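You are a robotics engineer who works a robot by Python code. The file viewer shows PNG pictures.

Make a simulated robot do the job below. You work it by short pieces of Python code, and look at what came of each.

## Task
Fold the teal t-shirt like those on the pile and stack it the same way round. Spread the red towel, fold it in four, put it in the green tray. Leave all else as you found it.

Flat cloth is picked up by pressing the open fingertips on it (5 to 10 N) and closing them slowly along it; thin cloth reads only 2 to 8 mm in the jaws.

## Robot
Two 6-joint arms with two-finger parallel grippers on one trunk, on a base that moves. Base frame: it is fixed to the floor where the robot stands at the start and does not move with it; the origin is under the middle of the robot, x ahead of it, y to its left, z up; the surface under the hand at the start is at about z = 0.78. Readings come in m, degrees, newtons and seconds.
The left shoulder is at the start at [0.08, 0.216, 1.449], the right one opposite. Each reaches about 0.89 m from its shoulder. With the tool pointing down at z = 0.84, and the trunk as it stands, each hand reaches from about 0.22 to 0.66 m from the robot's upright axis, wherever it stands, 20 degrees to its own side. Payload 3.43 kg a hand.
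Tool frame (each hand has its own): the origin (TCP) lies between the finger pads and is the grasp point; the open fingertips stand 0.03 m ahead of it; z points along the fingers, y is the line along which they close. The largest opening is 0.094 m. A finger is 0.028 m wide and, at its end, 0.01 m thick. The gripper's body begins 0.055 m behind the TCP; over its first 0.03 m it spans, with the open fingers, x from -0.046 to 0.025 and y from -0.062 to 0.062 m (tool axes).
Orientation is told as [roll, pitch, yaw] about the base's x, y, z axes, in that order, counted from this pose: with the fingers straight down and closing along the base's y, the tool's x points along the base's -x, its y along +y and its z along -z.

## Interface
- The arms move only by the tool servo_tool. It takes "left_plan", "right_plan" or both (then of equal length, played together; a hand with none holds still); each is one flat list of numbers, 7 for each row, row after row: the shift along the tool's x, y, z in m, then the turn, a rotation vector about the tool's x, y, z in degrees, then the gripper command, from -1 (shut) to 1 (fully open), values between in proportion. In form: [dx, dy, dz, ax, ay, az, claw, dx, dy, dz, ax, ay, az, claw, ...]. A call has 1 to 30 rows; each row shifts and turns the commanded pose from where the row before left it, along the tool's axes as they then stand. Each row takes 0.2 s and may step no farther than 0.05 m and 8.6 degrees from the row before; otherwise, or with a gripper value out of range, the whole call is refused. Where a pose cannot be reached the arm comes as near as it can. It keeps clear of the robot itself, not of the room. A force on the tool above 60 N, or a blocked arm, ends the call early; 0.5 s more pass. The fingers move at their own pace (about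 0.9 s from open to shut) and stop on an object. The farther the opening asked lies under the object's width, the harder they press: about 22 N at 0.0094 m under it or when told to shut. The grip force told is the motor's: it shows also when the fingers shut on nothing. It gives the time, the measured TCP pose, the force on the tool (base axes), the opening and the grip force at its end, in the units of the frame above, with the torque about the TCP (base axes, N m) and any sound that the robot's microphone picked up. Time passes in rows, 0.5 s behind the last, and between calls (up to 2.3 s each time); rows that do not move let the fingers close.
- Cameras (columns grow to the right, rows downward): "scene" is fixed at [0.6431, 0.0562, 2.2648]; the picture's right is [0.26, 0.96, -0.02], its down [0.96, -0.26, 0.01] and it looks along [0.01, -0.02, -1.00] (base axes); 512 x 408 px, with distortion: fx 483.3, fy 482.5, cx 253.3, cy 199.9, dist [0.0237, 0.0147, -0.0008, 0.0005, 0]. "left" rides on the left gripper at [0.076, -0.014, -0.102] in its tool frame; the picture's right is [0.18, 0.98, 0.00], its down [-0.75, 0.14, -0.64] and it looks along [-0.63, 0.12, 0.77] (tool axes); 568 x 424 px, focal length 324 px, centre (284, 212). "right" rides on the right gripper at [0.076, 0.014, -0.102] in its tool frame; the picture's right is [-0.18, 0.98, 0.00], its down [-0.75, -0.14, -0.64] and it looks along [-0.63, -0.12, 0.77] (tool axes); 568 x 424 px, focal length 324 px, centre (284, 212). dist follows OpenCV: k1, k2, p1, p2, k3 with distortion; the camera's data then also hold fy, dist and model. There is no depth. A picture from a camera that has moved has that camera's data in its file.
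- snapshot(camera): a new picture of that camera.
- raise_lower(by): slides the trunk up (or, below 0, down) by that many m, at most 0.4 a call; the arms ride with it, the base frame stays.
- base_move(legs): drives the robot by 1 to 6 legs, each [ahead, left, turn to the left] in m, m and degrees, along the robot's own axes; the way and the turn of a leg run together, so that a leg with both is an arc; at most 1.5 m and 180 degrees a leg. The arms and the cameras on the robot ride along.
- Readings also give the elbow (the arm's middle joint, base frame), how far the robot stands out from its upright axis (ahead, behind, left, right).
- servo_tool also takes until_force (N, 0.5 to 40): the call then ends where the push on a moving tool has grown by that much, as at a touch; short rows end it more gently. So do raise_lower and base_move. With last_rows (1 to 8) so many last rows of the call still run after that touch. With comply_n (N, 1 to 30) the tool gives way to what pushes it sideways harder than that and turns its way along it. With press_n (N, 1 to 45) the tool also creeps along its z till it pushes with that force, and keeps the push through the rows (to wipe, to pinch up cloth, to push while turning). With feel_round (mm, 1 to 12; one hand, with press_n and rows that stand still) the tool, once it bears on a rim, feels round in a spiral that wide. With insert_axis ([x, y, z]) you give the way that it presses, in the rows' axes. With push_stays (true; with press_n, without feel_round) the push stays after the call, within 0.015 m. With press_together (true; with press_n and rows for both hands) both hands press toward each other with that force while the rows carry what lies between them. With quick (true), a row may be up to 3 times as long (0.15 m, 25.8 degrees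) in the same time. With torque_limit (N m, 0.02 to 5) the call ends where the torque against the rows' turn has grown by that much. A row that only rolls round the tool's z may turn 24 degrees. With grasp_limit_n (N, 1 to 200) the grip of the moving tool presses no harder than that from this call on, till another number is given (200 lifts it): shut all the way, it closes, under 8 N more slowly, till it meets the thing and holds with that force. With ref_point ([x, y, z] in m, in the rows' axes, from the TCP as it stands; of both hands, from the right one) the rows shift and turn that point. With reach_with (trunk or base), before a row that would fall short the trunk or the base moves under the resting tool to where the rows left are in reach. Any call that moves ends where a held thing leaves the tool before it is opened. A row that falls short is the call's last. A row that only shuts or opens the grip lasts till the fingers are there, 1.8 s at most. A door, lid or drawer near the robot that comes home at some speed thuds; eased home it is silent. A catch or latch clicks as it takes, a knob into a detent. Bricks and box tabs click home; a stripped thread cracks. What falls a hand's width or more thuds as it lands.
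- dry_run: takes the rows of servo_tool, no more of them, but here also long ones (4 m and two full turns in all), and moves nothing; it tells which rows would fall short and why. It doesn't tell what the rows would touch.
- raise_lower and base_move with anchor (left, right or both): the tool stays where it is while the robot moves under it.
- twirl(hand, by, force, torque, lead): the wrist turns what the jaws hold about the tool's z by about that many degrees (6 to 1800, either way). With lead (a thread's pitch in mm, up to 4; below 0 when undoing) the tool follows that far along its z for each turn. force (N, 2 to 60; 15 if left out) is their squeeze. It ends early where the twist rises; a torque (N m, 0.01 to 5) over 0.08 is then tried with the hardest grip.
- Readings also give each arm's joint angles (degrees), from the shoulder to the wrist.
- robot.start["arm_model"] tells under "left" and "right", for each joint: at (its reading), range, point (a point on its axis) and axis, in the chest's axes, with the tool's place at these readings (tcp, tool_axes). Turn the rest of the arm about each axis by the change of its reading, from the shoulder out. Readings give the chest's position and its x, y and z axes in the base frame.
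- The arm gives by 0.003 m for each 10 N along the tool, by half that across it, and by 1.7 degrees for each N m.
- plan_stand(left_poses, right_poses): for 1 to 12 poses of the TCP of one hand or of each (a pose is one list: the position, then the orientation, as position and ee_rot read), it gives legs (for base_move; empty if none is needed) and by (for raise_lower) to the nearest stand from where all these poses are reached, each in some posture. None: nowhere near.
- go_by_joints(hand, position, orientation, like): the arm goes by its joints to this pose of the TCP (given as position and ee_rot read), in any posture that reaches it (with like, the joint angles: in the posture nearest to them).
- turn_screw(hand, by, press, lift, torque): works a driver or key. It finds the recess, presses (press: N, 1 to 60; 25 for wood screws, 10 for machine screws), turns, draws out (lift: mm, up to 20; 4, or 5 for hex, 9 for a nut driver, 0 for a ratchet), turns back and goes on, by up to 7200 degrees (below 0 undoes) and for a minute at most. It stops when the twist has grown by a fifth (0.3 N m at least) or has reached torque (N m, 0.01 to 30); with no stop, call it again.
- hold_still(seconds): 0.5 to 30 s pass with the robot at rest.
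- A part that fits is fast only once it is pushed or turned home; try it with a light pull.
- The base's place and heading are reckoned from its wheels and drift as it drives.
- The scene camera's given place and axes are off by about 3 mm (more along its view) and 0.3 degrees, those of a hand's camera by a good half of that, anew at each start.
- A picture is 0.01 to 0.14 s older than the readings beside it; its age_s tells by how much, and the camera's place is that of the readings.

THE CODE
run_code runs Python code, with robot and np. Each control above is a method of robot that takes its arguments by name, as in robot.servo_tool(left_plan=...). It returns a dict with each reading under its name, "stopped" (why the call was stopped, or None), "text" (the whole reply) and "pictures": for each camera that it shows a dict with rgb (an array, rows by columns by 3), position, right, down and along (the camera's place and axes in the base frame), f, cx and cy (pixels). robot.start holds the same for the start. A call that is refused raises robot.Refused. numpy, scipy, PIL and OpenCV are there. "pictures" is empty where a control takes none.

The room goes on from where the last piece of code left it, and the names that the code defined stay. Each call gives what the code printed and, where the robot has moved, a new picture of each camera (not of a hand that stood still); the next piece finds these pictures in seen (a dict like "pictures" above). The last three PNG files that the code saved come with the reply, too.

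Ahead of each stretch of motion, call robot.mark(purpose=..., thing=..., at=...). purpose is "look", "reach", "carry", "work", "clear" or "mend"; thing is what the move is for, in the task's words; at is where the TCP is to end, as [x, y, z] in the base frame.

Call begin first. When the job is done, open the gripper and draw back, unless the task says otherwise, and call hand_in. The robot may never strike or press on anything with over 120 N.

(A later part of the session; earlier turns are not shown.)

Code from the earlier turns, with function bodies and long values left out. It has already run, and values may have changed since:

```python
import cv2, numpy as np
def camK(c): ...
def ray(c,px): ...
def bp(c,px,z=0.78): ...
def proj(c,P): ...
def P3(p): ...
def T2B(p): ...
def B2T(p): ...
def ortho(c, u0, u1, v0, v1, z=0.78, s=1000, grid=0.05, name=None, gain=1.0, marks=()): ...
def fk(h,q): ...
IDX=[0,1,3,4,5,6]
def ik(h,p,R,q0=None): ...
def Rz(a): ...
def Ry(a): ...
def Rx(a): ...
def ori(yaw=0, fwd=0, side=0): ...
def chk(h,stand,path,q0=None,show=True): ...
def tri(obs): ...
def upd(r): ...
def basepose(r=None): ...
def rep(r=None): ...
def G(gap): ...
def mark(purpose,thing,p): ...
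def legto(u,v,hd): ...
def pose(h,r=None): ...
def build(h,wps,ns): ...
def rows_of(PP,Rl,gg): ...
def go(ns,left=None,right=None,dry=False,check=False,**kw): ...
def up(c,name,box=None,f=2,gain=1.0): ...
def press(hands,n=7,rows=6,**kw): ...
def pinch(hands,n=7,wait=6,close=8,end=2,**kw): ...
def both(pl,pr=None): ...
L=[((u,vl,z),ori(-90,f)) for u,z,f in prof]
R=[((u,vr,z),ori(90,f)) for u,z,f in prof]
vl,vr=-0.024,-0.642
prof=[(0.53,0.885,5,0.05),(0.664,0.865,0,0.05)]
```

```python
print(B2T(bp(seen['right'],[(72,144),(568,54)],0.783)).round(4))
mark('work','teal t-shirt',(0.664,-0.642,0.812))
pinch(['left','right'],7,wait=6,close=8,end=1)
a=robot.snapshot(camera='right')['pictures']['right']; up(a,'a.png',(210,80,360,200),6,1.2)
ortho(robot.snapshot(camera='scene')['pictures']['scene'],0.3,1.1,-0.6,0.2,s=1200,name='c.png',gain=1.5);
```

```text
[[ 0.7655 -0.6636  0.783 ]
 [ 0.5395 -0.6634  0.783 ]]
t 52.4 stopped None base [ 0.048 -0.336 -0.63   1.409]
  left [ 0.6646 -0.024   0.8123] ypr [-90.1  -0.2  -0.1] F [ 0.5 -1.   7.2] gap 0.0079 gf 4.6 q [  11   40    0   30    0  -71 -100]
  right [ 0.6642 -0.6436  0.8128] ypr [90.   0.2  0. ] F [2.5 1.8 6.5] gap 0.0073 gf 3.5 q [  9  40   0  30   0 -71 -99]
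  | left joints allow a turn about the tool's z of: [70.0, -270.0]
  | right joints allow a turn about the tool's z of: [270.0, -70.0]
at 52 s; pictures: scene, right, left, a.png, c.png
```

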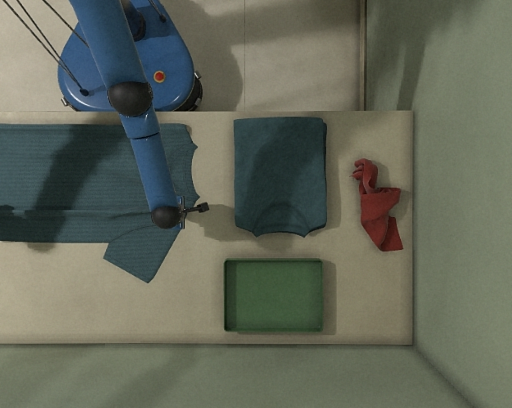

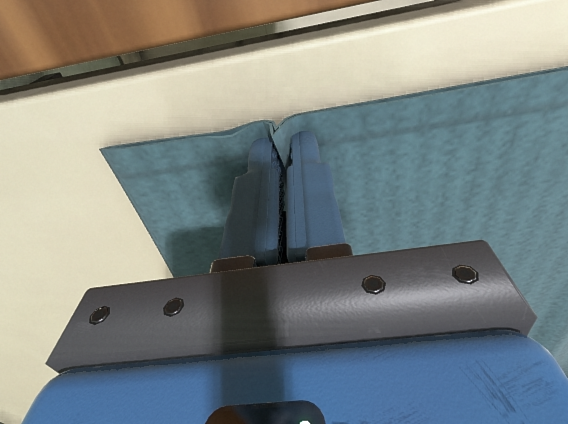

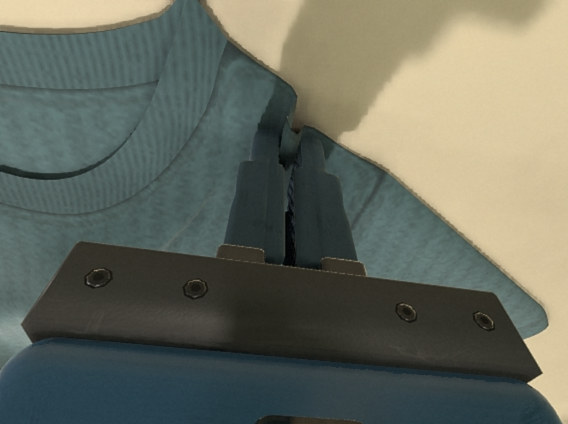

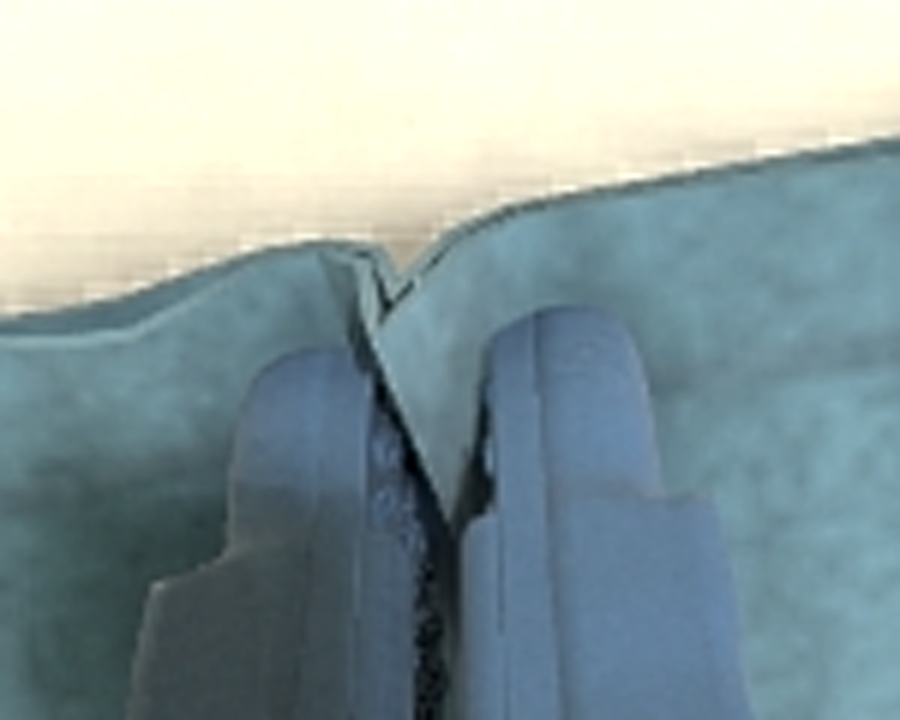

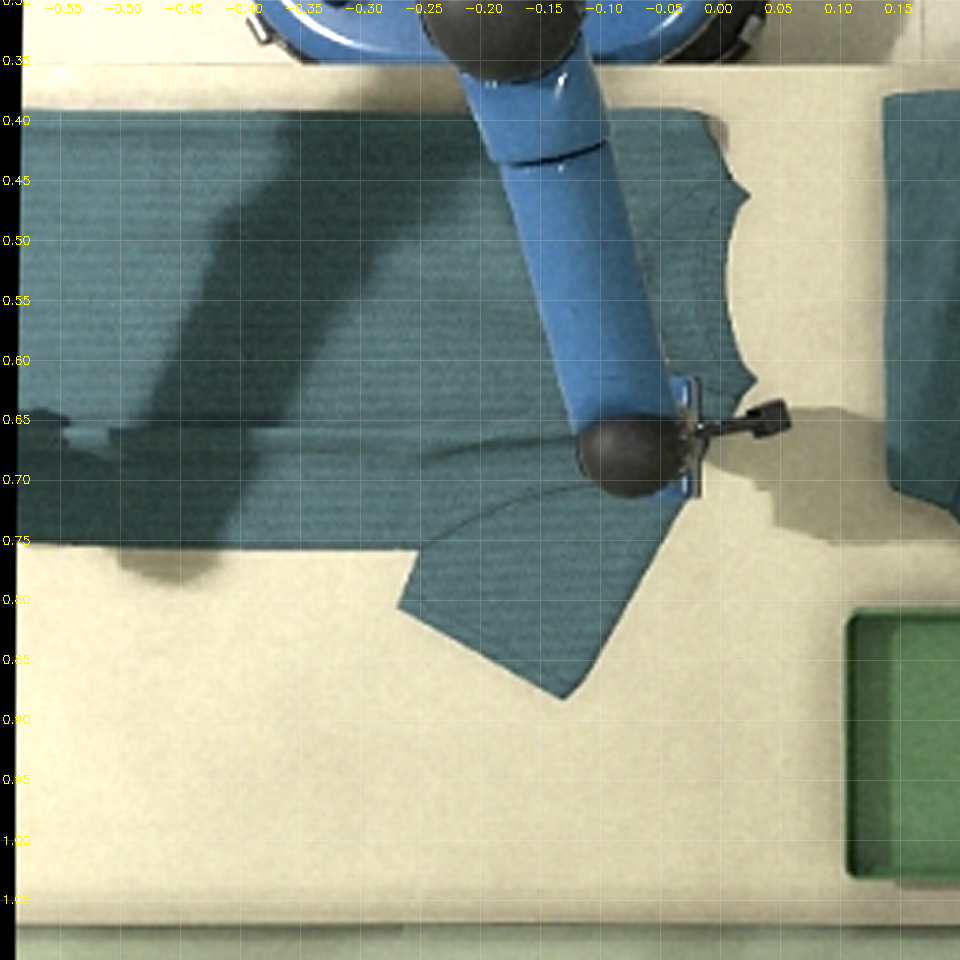

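```python
vl,vr=-0.022,-0.645
prof=[(0.645,0.84,0),(0.545,0.945,5),(0.465,1.012,15),(0.409,1.047,22)]
L=[((u,vl,z),ori(-90,f)) for u,z,f in prof]; R=[((u,vr,z),ori(90,f)) for u,z,f in prof]
go([3,7,5,5],left=L,right=R,dry=True)
mark('work','teal t-shirt',R[-1][0])
go([3,7,5,5],left=L,right=R)
ortho(robot.snapshot(camera='scene')['pictures']['scene'],0.25,0.9,-0.6,0.2,s=1200,name='c.png',gain=1.5);
```

```text
left max step 0.023 2.0
right max step 0.023 2.0
every row is in reach
t 56.9 stopped None base [ 0.048 -0.336 -0.63   1.409]
  left [ 0.4082 -0.0236  1.0437] ypr [-90.1   0.2  21.9] F [ 0.8  0.2 -2.1] gap 0.0036 gf 21.5 q [  26  -10    0  143   10 -112 -110]
  right [ 0.409  -0.6444  1.0443] ypr [ 90.   -0.2 -21.7] F [-1.   4.   0.6] gap 0.0046 gf 22.1 q [  23  -10    0  143    9 -113 -108]
  | left joints allow a turn about the tool's z of: [60.0, -280.0]
  | right joints allow a turn about the tool's z of: [280.0, -60.0]
at 57 s; pictures: scene, right, left, c.png
```

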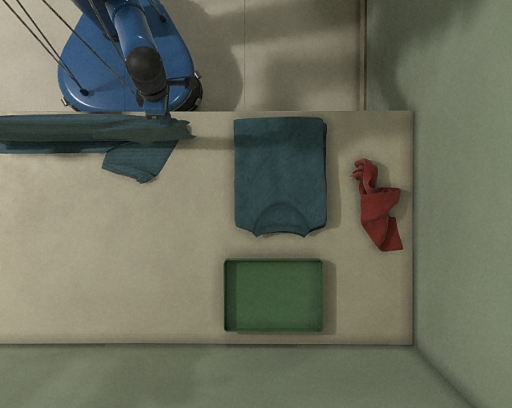

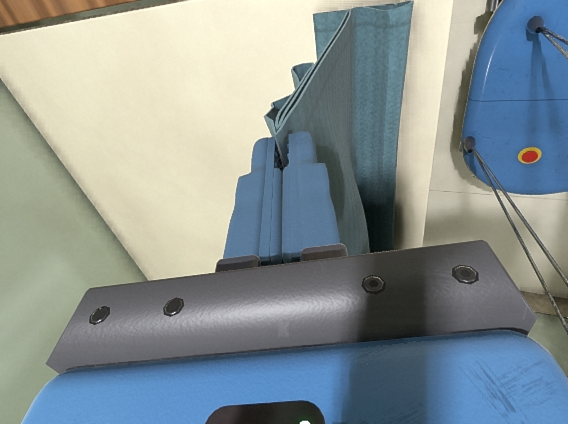

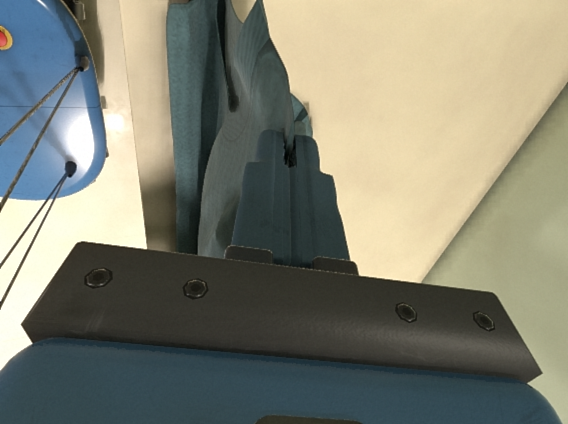

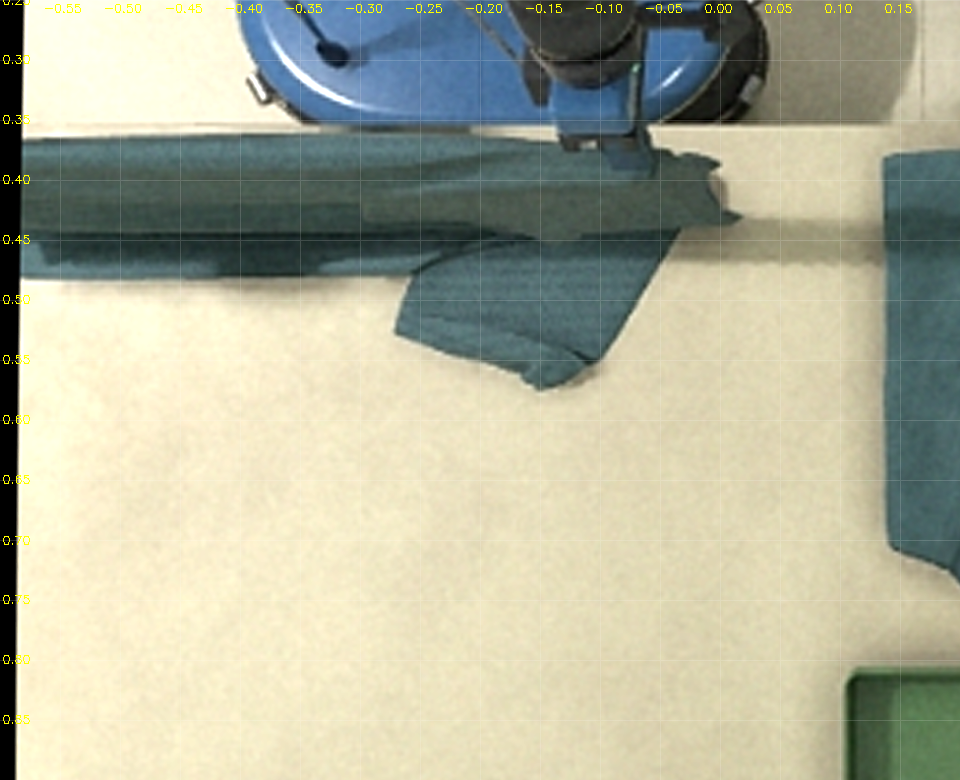

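```python
vl,vr=-0.022,-0.645
prof=[(0.46,1.037,17),(0.555,0.935,6),(0.62,0.853,0),(0.64,0.825,-4)]
L=[((u,vl,z),ori(-90,f)) for u,z,f in prof]; R=[((u,vr,z),ori(90,f)) for u,z,f in prof]
go([4,7,6,3],left=L,right=R,dry=True)
mark('work','teal t-shirt',R[-1][0])
go([4,7,6,3],left=L,right=R)
ortho(robot.snapshot(camera='scene')['pictures']['scene'],0.25,0.9,-0.6,0.2,s=1200,name='c.png',gain=1.5);
```

```text
left max step 0.023 1.6
right max step 0.023 1.6
left hand would fall short: row 5 (row 5: joint 5 at its end (1 is at the shoulder); short by 0.014 m and 2.0 degrees; another posture of the arm reaches the last pose; with reach_with the robot looks for a place from which the rows are in reach)
t 59.6 stopped None base [ 0.048 -0.336 -0.63   1.409]
  left [ 0.4606 -0.0221  1.0341] ypr [-89.7   0.1  17.4] F [ 0.8 -1.8 -1.8] gap 0.0036 gf 21.1 q [  20   -1    0  133    6 -115 -106]
  right [ 0.4742 -0.6456  1.0285] ypr [ 90.   -0.1 -15.9] F [0.3 3.5 1.6] gap 0.0046 gf 21.9 q [  17    1    0  129    5 -115 -104]
  | left hand out of reach, approached as far as the arm can: row 5 (row 5: joint 5 at its end (1 is at the shoulder); short by 0.014 m and 2.0 degrees)
  | left joints allow a turn about the tool's z of: [60.0, -270.0]
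  | right joints allow a turn about the tool's z of: [0.0, 0.0]
at 60 s; pictures: scene, right, left, c.png
```

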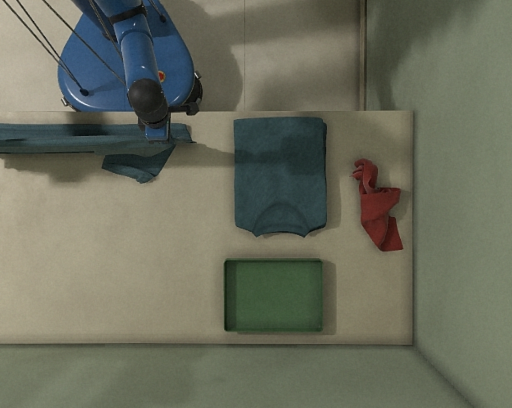

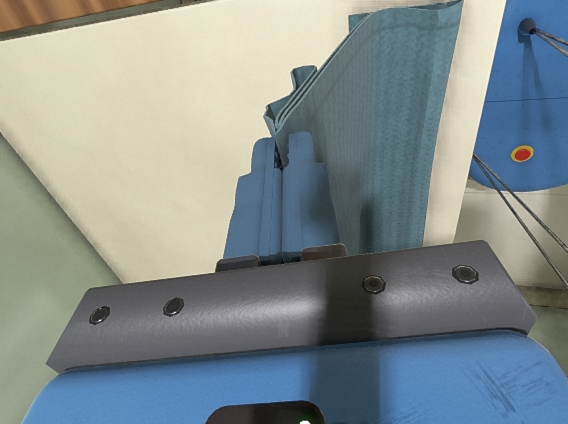

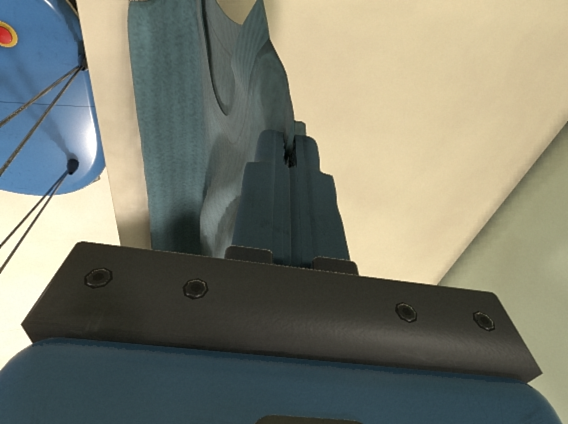

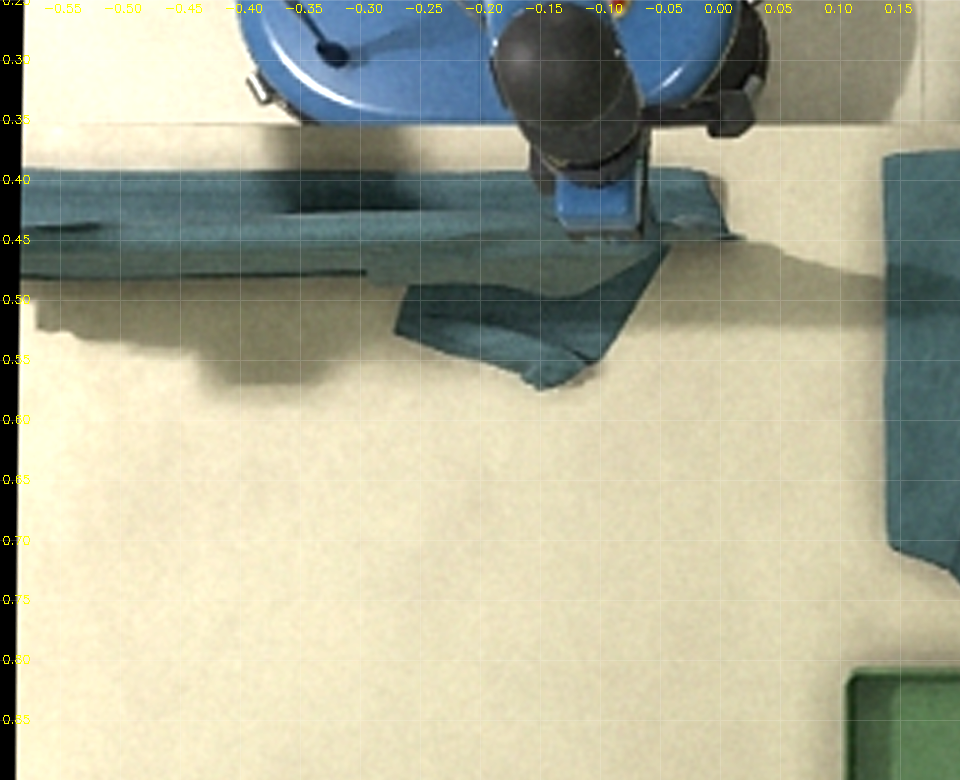

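```python
def ok(ns,left=None,right=None):
    if np.isscalar(ns): ns=[ns]
    args={}
    for h,w in (('left',left),('right',right)):
        if w is None: continue
        rows=rows_of(*build(h,w,ns)); args[h+'_plan']=[float(x) for x in rows.ravel()]
        ms,ma=np.linalg.norm(rows[:,:3],axis=1).max(),np.linalg.norm(rows[:,3:6],axis=1).max()
        if ms>0.05 or ma>8.6: print(h,'step too long',ms,ma); return False
    t=robot.dry_run(**args)['text']
    if 'every row is in reach' not in t: print(t); return False
    return True
def sgo(ns,left=None,right=None,**kw):
    if not ok(ns,left,right): raise RuntimeError('not run')
    return go(ns,left,right,**kw)
vl,vr=-0.022,-0.645
prof=[(0.405,1.033,21),(0.405,1.025,20),(0.47,0.972,12),(0.555,0.903,4),(0.62,0.847,0),(0.64,0.825,-4)]
L=[((u,vl,z),ori(-90,f)) for u,z,f in prof]; R=[((u,vr,z),ori(90,f)) for u,z,f in prof]
mark('work','teal t-shirt',R[-1][0])
sgo([4,2,5,6,5,3],left=L,right=R)
ortho(robot.snapshot(camera='scene')['pictures']['scene'],0.25,0.9,-0.6,0.2,s=1200,name='c.png',gain=1.5);
```

```text
t 65.7 stopped None base [ 0.048 -0.336 -0.63   1.409]
  left [ 0.6402 -0.0224  0.8256] ypr [-90.1  -0.2  -3.6] F [ 0.5 -0.6 -1.8] gap 0.0036 gf 20.7 q [  11   34    0   45    0  -82 -101]
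  right [ 0.6379 -0.645   0.8263] ypr [90.2  0.1  4.3] F [-0.1 -0.1  0.8] gap 0.0046 gf 21.9 q [   9   34    0   44   -1  -83 -100]
  | left joints allow a turn about the tool's z of: [70.0, -270.0]
  | right joints allow a turn about the tool's z of: [270.0, -70.0]
at 66 s; pictures: scene, right, left, c.png
```

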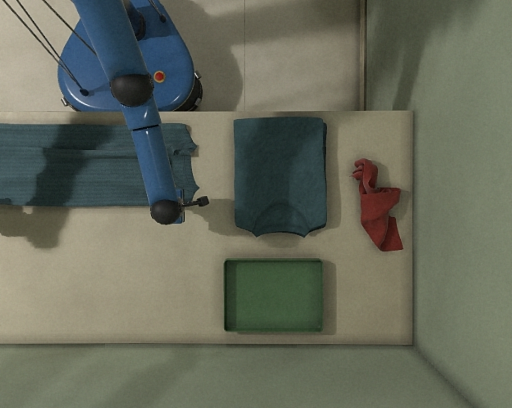

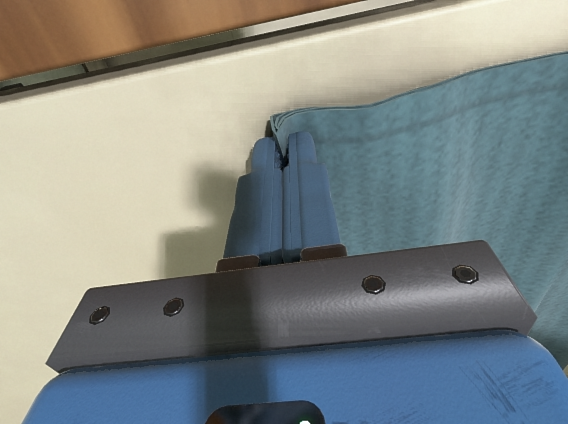

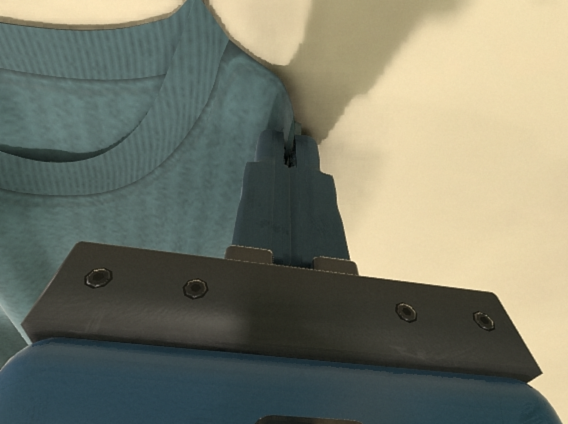

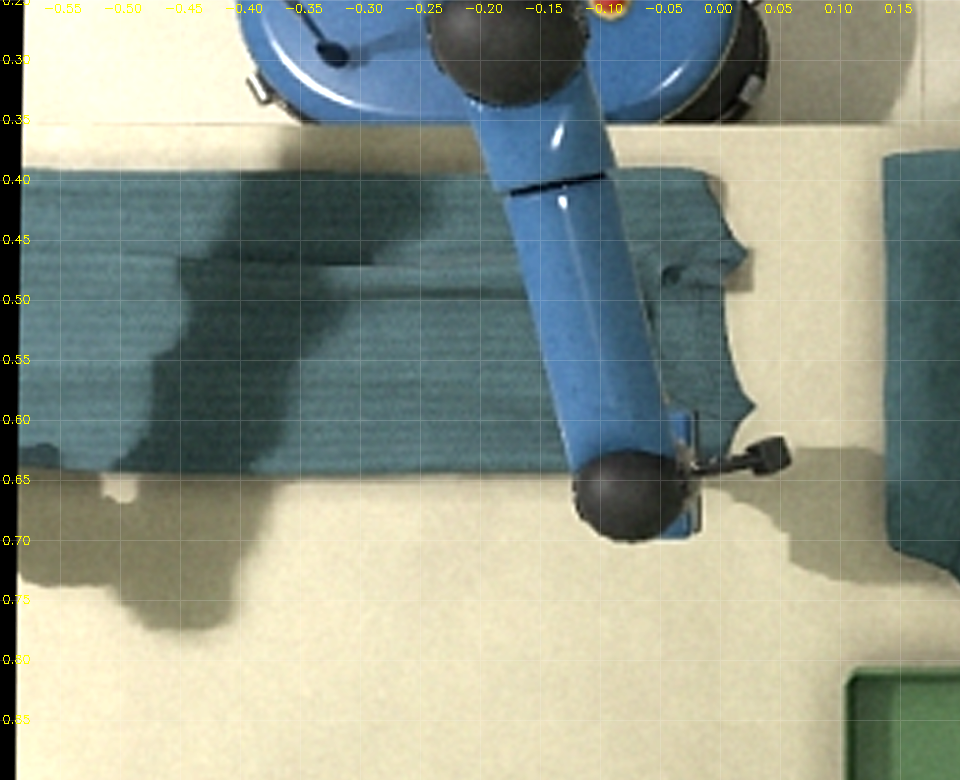

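```python
mark('work','teal t-shirt',(0.665,vr,0.825))
sgo([4],left=[((0.666,vl,0.825),ori(-90,-4))],right=[((0.663,vr,0.825),ori(90,-4))])
ortho(robot.snapshot(camera='scene')['pictures']['scene'],0.25,0.9,-0.6,0.2,s=1500,name='c.png',gain=1.7);
```

```text
t 67.3 stopped None base [ 0.048 -0.336 -0.63   1.409]
  left [ 0.6668 -0.0217  0.8249] ypr [-90.1   0.3  -4.1] F [-1.2 -0.1 -0.9] gap 0.0036 gf 21.4 q [  11   45    0   24   -1  -73 -100]
  right [ 0.6635 -0.6454  0.8239] ypr [89.7  0.1  4.3] F [-0.1  1.5 -1. ] gap 0.0046 gf 21.6 q [  9  45   0  24  -1 -73 -99]
  | left joints allow a turn about the tool's z of: [70.0, -270.0]
  | right joints allow a turn about the tool's z of: [270.0, -70.0]
at 67 s; pictures: scene, right, left, c.png
```

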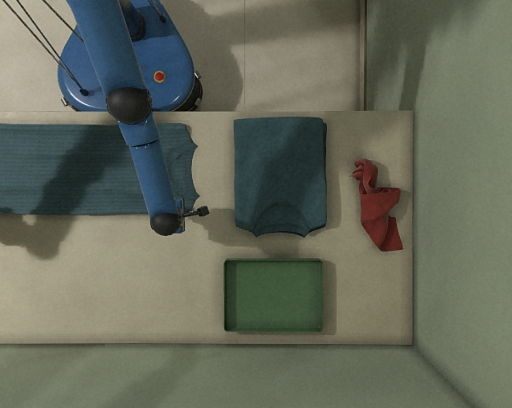

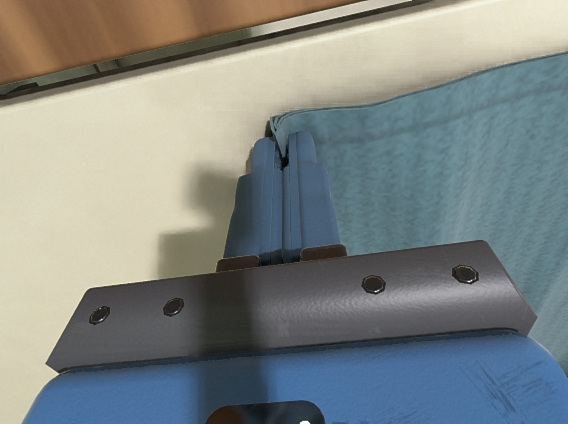

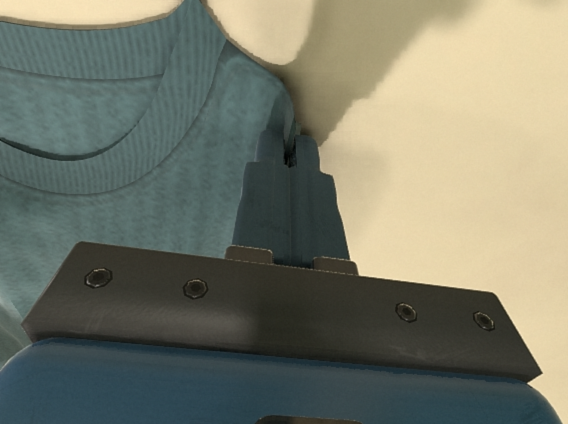

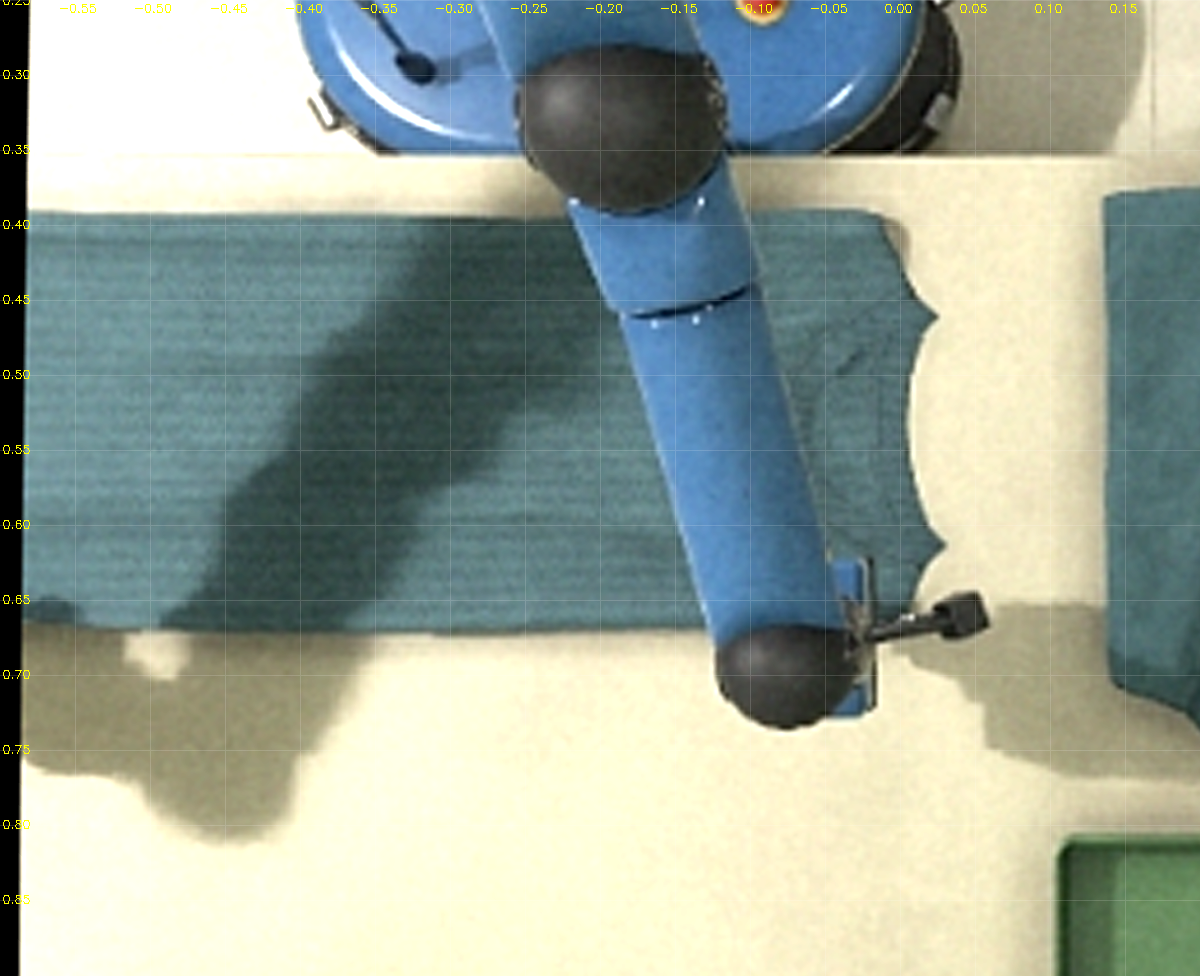

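```python
def spheres(h,q):
    tcp,R,pts=fk(h,q); sh,el,wr=pts[1],pts[3],pts[5]; out=[]
    for t in np.linspace(0,1,8): out.append((sh+(el-sh)*t,0.055))
    for t in np.linspace(0,1,10): out.append((el+(wr-el)*t,0.043))
    for t in np.linspace(0,0.12,5): out.append((wr+R[:,2]*t,0.042))
    for y in (-0.04,0,0.04):
        for z in (-0.07,-0.1): out.append((tcp+R@[-0.01,y,z],0.036))
    out.append((tcp+R@[0.085,-0.014 if h=='left' else 0.014,-0.11],0.03)); out.append((tcp,0.025))
    return np.array([o[0] for o in out]),np.array([o[1] for o in out])
def clear(ql,qr):
    a,ra=spheres('left',ql); b,rb=spheres('right',qr)
    return (np.linalg.norm(a[:,None]-b[None],axis=2)-ra[:,None]-rb[None]).min()
def pair(c,ang,half,z,tl=(0,0),tr=(0,0),yr=180):
    d=Rz(ang)@np.array([half,0,0]); c=np.array([c[0],c[1],z])
    return (c-d,ori(ang,*tl)),(c+d,ori(ang+yr,*tr))
def chk2(stand,seq,ql=None,qr=None):
    for zc,(l,r_) in seq:
        st=(*stand[:3],zc)
        (ql,el,al),=chk('left',st,[l],ql if ql is not None else [-20,0,0,100,0,-100,0],False)
        (qr,er,ar),=chk('right',st,[r_],qr if qr is not None else [-20,30,0,50,0,-80,-150],False)
        print(zc,np.round(l[0],3),np.round(ql[IDX]).astype(int),'ERR' if el>.001 or al>.5 else '',np.round(r_[0],3),np.round(qr[IDX]).astype(int),'ERR' if er>.001 or ar>.5 else '','clr %.3f'%clear(ql,qr))
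hf=0.1145
chk2(basepose(),[(1.409,pair((0.5315,-0.338),0,hf,0.87)),(1.409,pair((0.5315,-0.338),0,hf,0.815)),(1.505,pair((0.5315,-0.338),0,hf,0.911)),
 (1.505,pair((0.54,-0.31),0,hf,1.0,(5,-8),(0,0))),(1.505,pair((0.55,-0.28),-5,hf,1.08,(10,-15),(5,0))),(1.505,pair((0.56,-0.26),-12,hf,1.15,(15,-20),(8,0))),(1.505,pair((0.57,-0.26),-30,hf,1.2,(20,-20),(12,0))),
 (1.505,pair((0.58,-0.28),-60,hf,1.22,(22,-10),(15,0))),(1.505,pair((0.62,-0.31),-90,hf,1.22,(22,0),(22,0)))])
chk2((0.048,0.25,0),[(1.505,pair((u,0.277),-90,hf,z,(f,0),(f,0))) for u,z,f in ((0.62,1.22,22),(0.75,1.19,20),(0.7,1.14,20),(0.55,0.99,25),(0.42,0.87,32),(0.385,0.84,35))],[10,0,0,100,0,-100,-100],[10,0,0,100,0,-100,-100])
```

```text
1.409 [ 0.417 -0.338  0.87 ] [ -36    1  101    0 -102   37]  [ 0.646 -0.338  0.87 ] [ -23   38   46    0  -84 -158]  clr 0.013
1.409 [ 0.417 -0.338  0.815] [-36   1  91   0 -92  37]  [ 0.646 -0.338  0.815] [ -23   49   12    0  -62 -158]  clr 0.062
1.505 [ 0.417 -0.338  0.911] [-36   1  91   0 -92  37]  [ 0.646 -0.338  0.911] [ -23   49   12    0  -62 -158]  clr 0.062
1.505 [ 0.426 -0.31   1.   ] [-29  -5 112   4 -99  31]  [ 0.655 -0.31   1.   ] [ -25   41   46    0  -87 -155]  clr 0.048
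1.505 [ 0.436 -0.27   1.08 ] [ -19   -6  128   11 -106   20]  [ 0.664 -0.29   1.08 ] [ -27   41   61   -2  -97 -149]  clr 0.053
1.505 [ 0.448 -0.236  1.15 ] [  -9   -3  138   18 -114   11]  [ 0.672 -0.284  1.15 ] [ -28   43   69   -4 -105 -142]  clr 0.068
1.505 [ 0.471 -0.203  1.2  ] [  -2    0  143   20 -115  -10] ERR [ 0.669 -0.317  1.2  ] [ -26   41   82   -5 -112 -127]  clr 0.103
1.505 [ 0.523 -0.181  1.22 ] [  -4    8  138    9 -115  -47] ERR [ 0.637 -0.379  1.22 ] [ -22   32  102   -6 -115 -103] ERR clr 0.150
1.505 [ 0.62  -0.196  1.22 ] [ -10   23  116   -4 -115  -83] ERR [ 0.62  -0.424  1.22 ] [ -18   26  112   -7 -115  -77] ERR clr 0.138
1.505 [0.62  0.392 1.22 ] [ -10   24  116   -4 -115  -83] ERR [0.62  0.163 1.22 ] [ -17   26  113   -7 -115  -77] ERR clr 0.138
1.505 [0.75  0.392 1.19 ] [  -8   41   80   -3 -100  -83]  [0.75  0.163 1.19 ] [-13  42  77  -4 -99 -78]  clr 0.137
1.505 [0.7   0.392 1.14 ] [  -8   30   89   -3 -100  -83]  [0.7   0.163 1.14 ] [-14  31  87  -5 -99 -77]  clr 0.137
1.505 [0.55  0.392 0.99 ] [-12  -2 105  -5 -78 -78]  [0.55  0.163 0.99 ] [-21   1 102  -9 -79 -69]  clr 0.137
1.505 [0.42  0.392 0.87 ] [-22 -22  98 -16 -47 -60]  [0.42  0.163 0.87 ] [-35 -18  96 -22 -52 -45]  clr 0.137
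1.505 [0.385 0.392 0.84 ] [-28 -25  93 -25 -39 -46]  [0.385 0.163 0.84 ] [-43 -21  91 -32 -47 -30]  clr 0.137
at 67 s; pictures: none, as the robot has not moved
```

```python
mark('clear','teal t-shirt',(0.667,vr,0.87))
sgo([3,3],left=[((0.669,vl,0.829),ori(-90,-3),0.035),((0.666,vl-0.003,0.87),ori(-90,0),0.05)],right=[((0.666,vr,0.828),ori(90,-3),0.035),((0.663,vr+0.003,0.87),ori(90,0),0.05)])
sc=robot.snapshot(camera='scene')['pictures']['scene']
ortho(sc,0.25,0.9,-0.6,0.2,s=1500,name='b.png',gain=1.7)
vm=-0.338
mark('reach','teal t-shirt',(0.645,vm,0.815))
sgo([7,6],left=[((0.52,-0.17,0.875),ori(-40),0.06),((0.417,vm,0.838),ori(0),0.06)],right=[((0.65,-0.46,0.875),ori(140),0.06),((0.645,vm,0.838),ori(180),0.06)])
ortho(robot.snapshot(camera='scene')['pictures']['scene'],0.25,0.9,-0.6,0.2,s=1500,name='c.png',gain=1.7);
```

```text
t 69.1 stopped None base [ 0.048 -0.336 -0.63   1.409]
  left [ 0.6666 -0.0248  0.8696] ypr [-89.6   0.2  -0.5] F [ 0.5 -0.4 -0.3] gap 0.0497 gf 0.1 q [  11   34    0   52    0  -87 -100]
  right [ 0.6633 -0.642   0.8699] ypr [90.2  0.2  0.1] F [0.7 0.3 0.4] gap 0.0499 gf 0.1 q [  9  34   0  53   0 -87 -99]
  | left joints allow a turn about the tool's z of: [70.0, -270.0]
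  | right joints allow a turn about the tool's z of: [270.0, -70.0]
t 72.2 stopped None base [ 0.048 -0.336 -0.63   1.409]
  left [ 0.4152 -0.3376  0.8383] ypr [ 0.1 -0.3 -0.3] F [ 0.7  0.5 -1.9] gap 0.0586 gf 0.2 q [-36   0   0  96   0 -96  37]
  right [ 0.6457 -0.3379  0.8395] ypr [1.798e+02 1.000e-01 0.000e+00] F [-0.5 -1.2  1.7] gap 0.0599 gf 0.0 q [ -23   42    0   33    0  -75 -157]
  | left joints allow a turn about the tool's z of: [200.0, -130.0]
  | right joints allow a turn about the tool's z of: [330.0, -10.0]
at 72 s; pictures: scene, right, left, b.png, c.png
```

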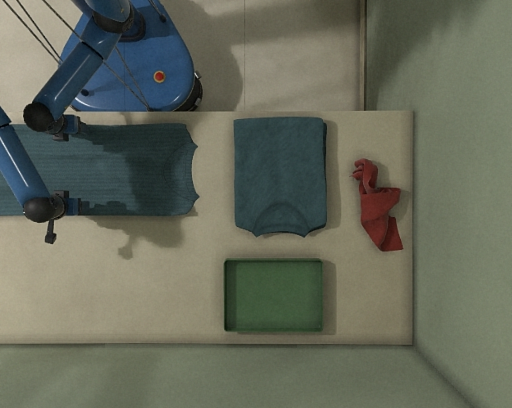

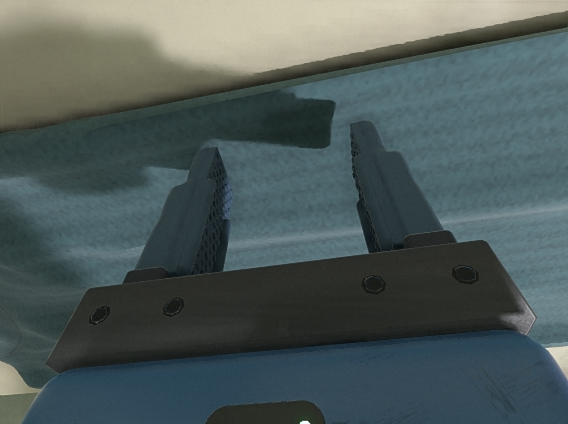

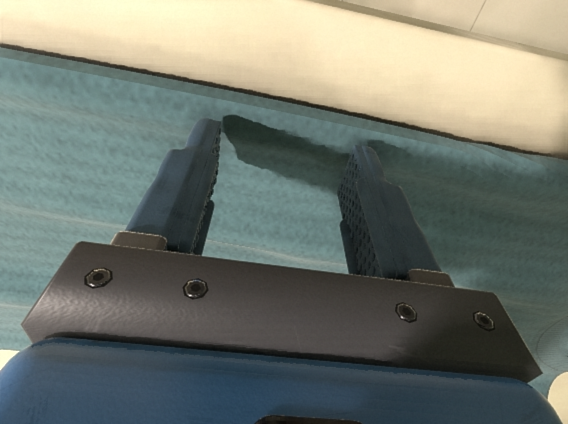

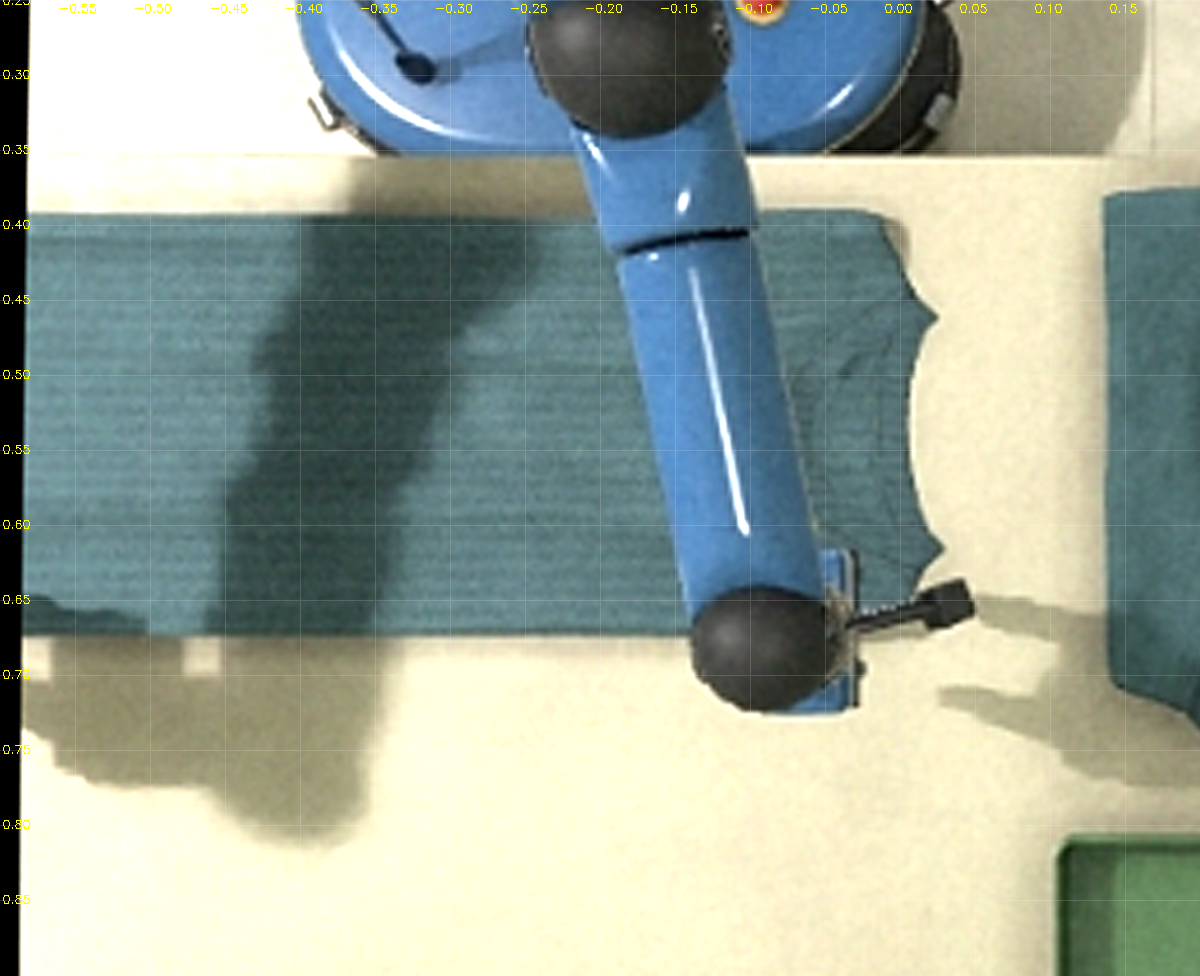

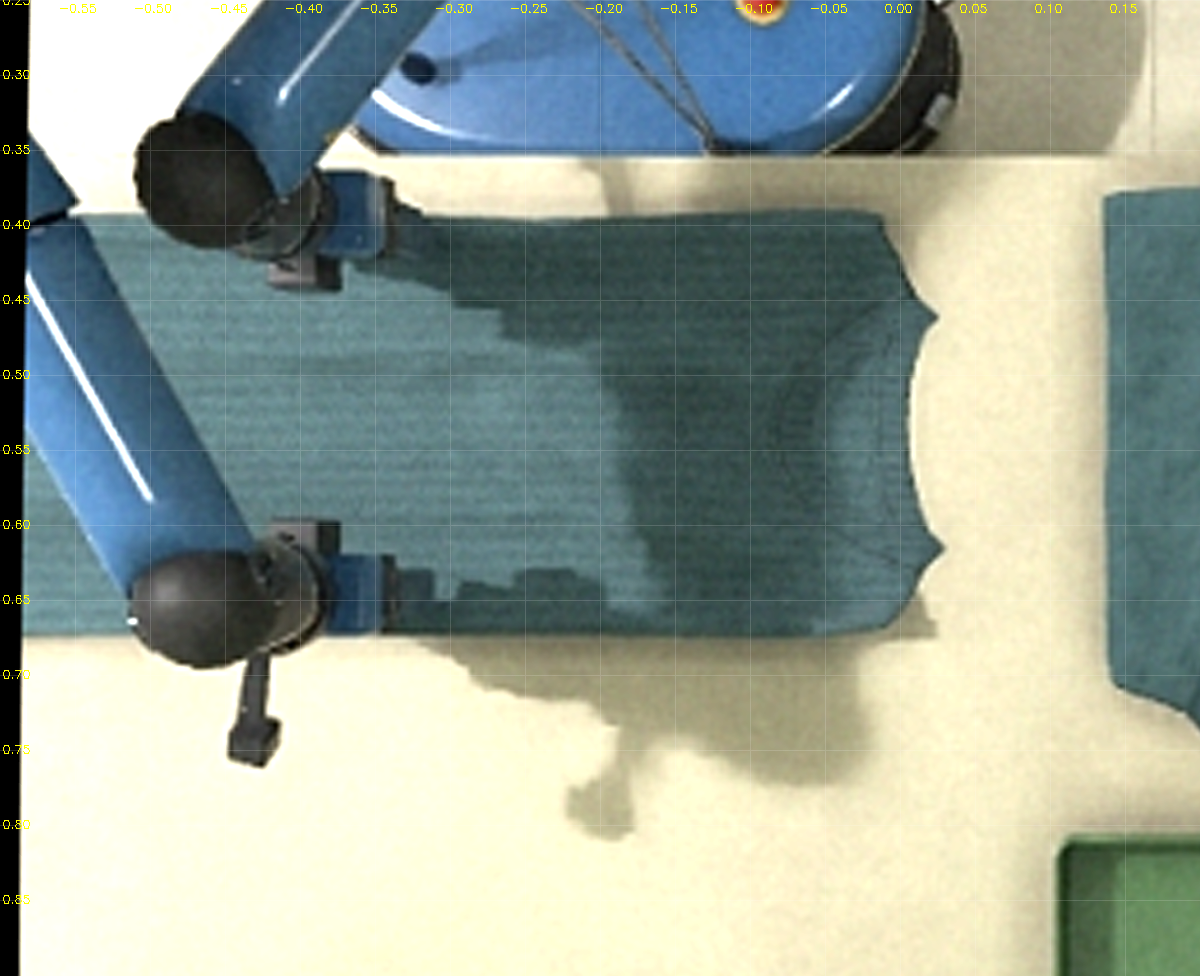

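```python
print(B2T(bp(seen['left'],[(200,86),(380,124)],0.788)).round(4))
print(B2T(bp(seen['right'],[(200,91),(380,59)],0.788)).round(4))
mark('work','teal t-shirt',(0.645,vm,0.815))
r=upd(robot.raise_lower(by=-0.016)); rep()
pinch(['left','right'],8,wait=6,close=9,end=1)
a=robot.snapshot(camera='right')['pictures']['right']; up(a,'a.png',(190,40,380,200),5,1.4)
a=robot.snapshot(camera='left')['pictures']['left']; up(a,'b.png',(190,40,380,200),5,1.4)
```

```text
[[ 0.3982 -0.3827  0.788 ]
 [ 0.4002 -0.2933  0.788 ]]
[[ 0.6749 -0.3037  0.788 ]
 [ 0.6734 -0.3874  0.788 ]]
t 73.1 stopped None base [ 0.048 -0.336 -0.63   1.393]
  left [ 0.4153 -0.3374  0.8233] ypr [-0.1 -0.3 -0.5] F [ 0.3  0.5 -0.6] gap 0.0586 gf 0.1 q [-36   0   0  96   0 -96  36]
  right [ 0.6455 -0.3383  0.8232] ypr [-1.799e+02  2.000e-01 -1.000e-01] F [ 0.7 -0.5  0.9] gap 0.0599 gf 0.0 q [ -23   41    0   34    0  -75 -158]
t 77.9 stopped None base [ 0.048 -0.336 -0.63   1.393]
  left [ 0.4157 -0.338   0.8144] ypr [-0.  -0.4 -0.3] F [ 0.8 -2.2  6.3] gap 0.0062 gf 17.0 q [-36   1   0  94   0 -94  36]
  right [ 0.6457 -0.3374  0.8153] ypr [-179.8    0.5   -0.2] F [-0.6  1.   8.4] gap 0.0086 gf 15.3 q [ -23   44    0   28    0  -71 -158]
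  | left joints allow a turn about the tool's z of: [200.0, -130.0]
  | right joints allow a turn about the tool's z of: [330.0, -10.0]
at 78 s; pictures: scene, right, left, a.png, b.png
```

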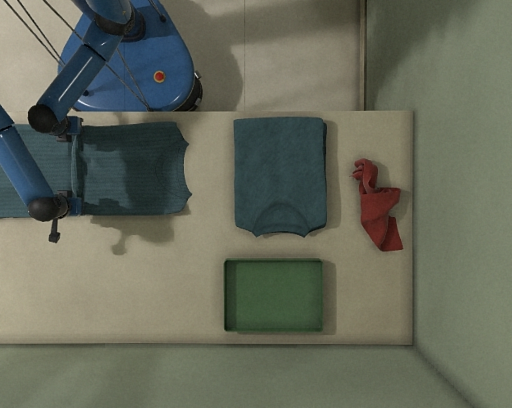

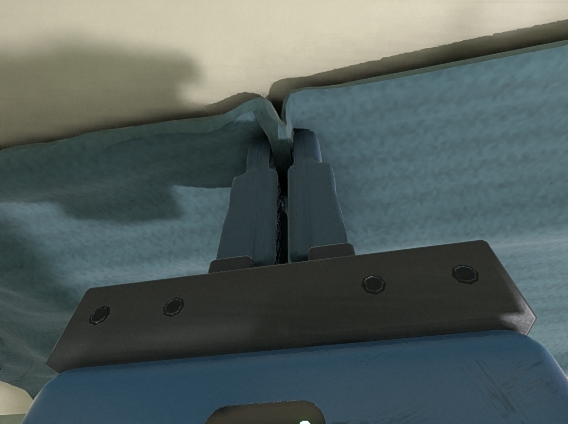

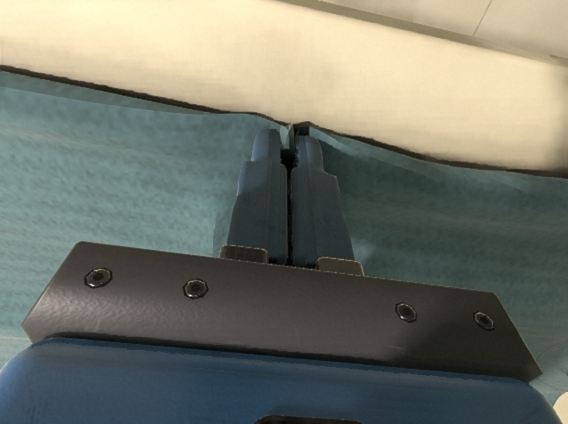

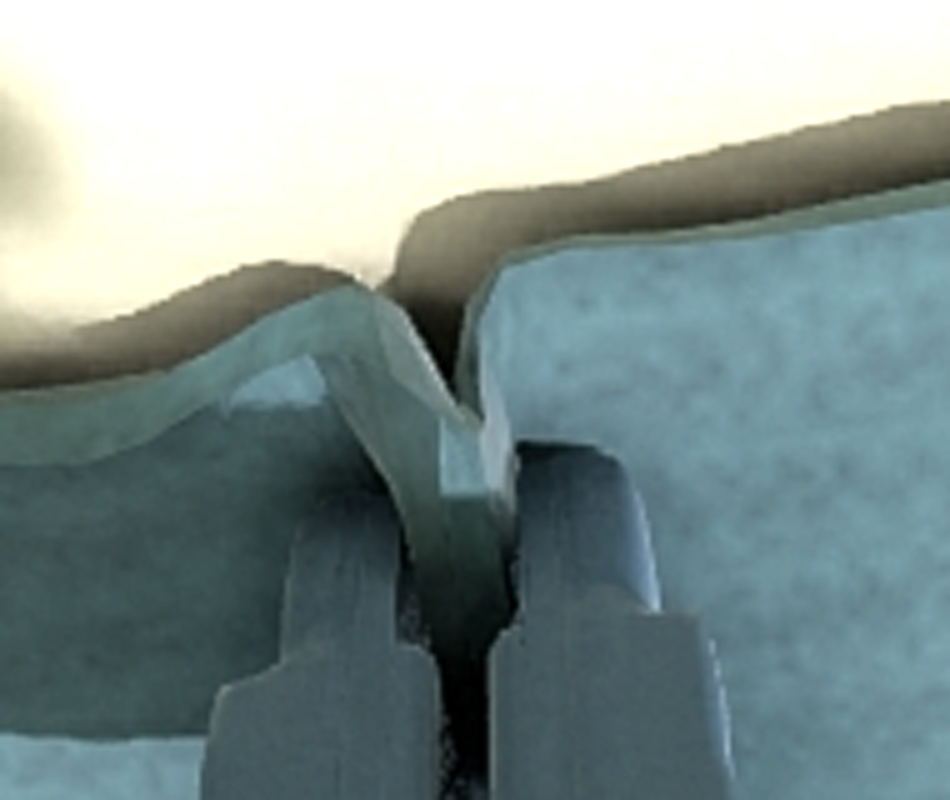

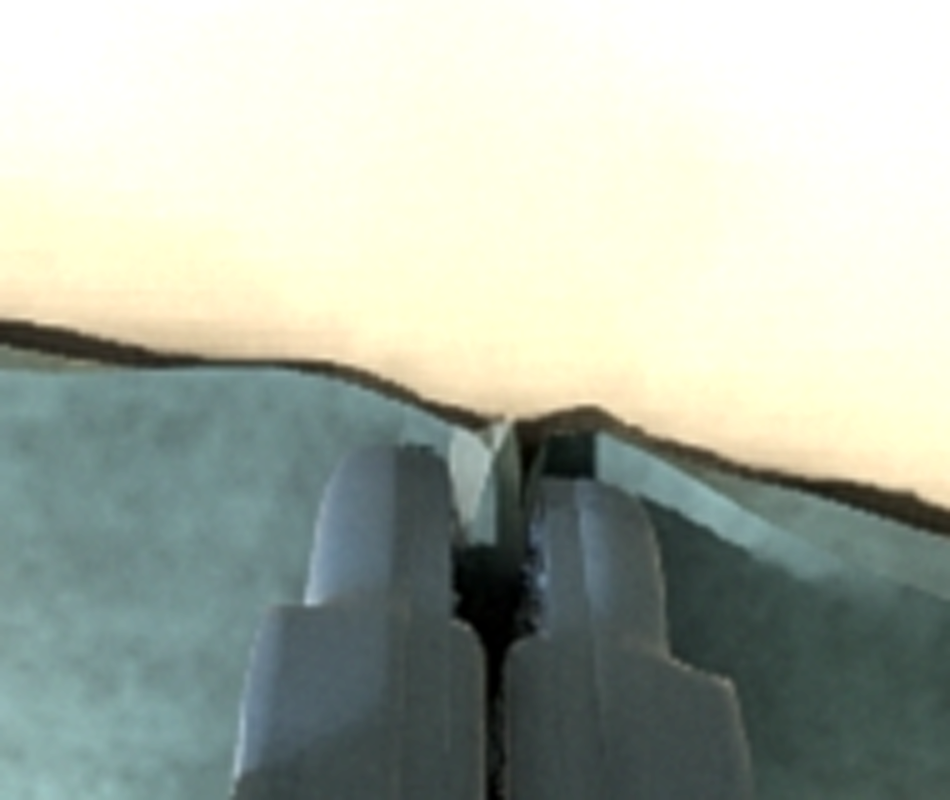

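```python
mark('carry','teal t-shirt',(0.39,0.162,0.84))
r=upd(robot.raise_lower(by=0.112)); rep()
hf=0.116
seq=[pair((0.538,-0.315),0,hf,1.0,(4,-8),(0,0)),pair((0.55,-0.29),-4,hf,1.08,(10,-16),(4,0)),pair((0.565,-0.275),-12,hf,1.15,(18,-22),(8,0)),pair((0.585,-0.275),-28,hf,1.2,(28,-20),(13,0)),
 pair((0.61,-0.29),-58,hf,1.22,(30,-10),(20,0)),pair((0.65,-0.31),-90,hf,1.22,(26,0),(26,0))]
chk2(basepose(),[(basepose()[3],s) for s in seq])
print(ok([4,4,4,4,5,5],[s[0] for s in seq],[s[1] for s in seq]))
```

```text
t 79.9 stopped None base [ 0.048 -0.336 -0.63   1.505]
  left [ 0.4162 -0.3375  0.9221] ypr [-0.  -0.1 -0.2] F [-0.9  0.9 -1.2] gap 0.0059 gf 16.2 q [-36   1   0  93   0 -94  36]
  right [ 0.6452 -0.3376  0.9228] ypr [-179.8    0.2   -0.2] F [-0.3 -0.4 -1.6] gap 0.0079 gf 13.8 q [ -23   44    0   27    0  -70 -158]
1.5052 [ 0.422 -0.315  1.   ] [ -30   -4  112    5 -100   32]  [ 0.654 -0.315  1.   ] [ -25   41   47    0  -88 -156]  clr 0.046
1.5052 [ 0.434 -0.282  1.08 ] [ -21   -6  127   11 -106   23]  [ 0.666 -0.298  1.08 ] [ -26   41   61   -2  -98 -150]  clr 0.051
1.5052 [ 0.452 -0.251  1.15 ] [ -12   -5  138   17 -109   13]  [ 0.678 -0.299  1.15 ] [ -26   43   69   -4 -105 -143]  clr 0.067
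1.5052 [ 0.483 -0.221  1.2  ] [  -8    0  142   14 -110   -6]  [ 0.687 -0.329  1.2  ] [ -24   43   79   -5 -110 -131]  clr 0.094
1.5052 [ 0.549 -0.192  1.22 ] [  -6   11  134    5 -114  -45]  [ 0.671 -0.388  1.22 ] [ -20   35   96   -7 -112 -107]  clr 0.142
1.5052 [ 0.65  -0.194  1.22 ] [  -9   26  111   -4 -111  -83]  [ 0.65  -0.426  1.22 ] [ -17   28  107   -7 -110  -78]  clr 0.140
True
at 80 s; pictures: scene, right, left
```

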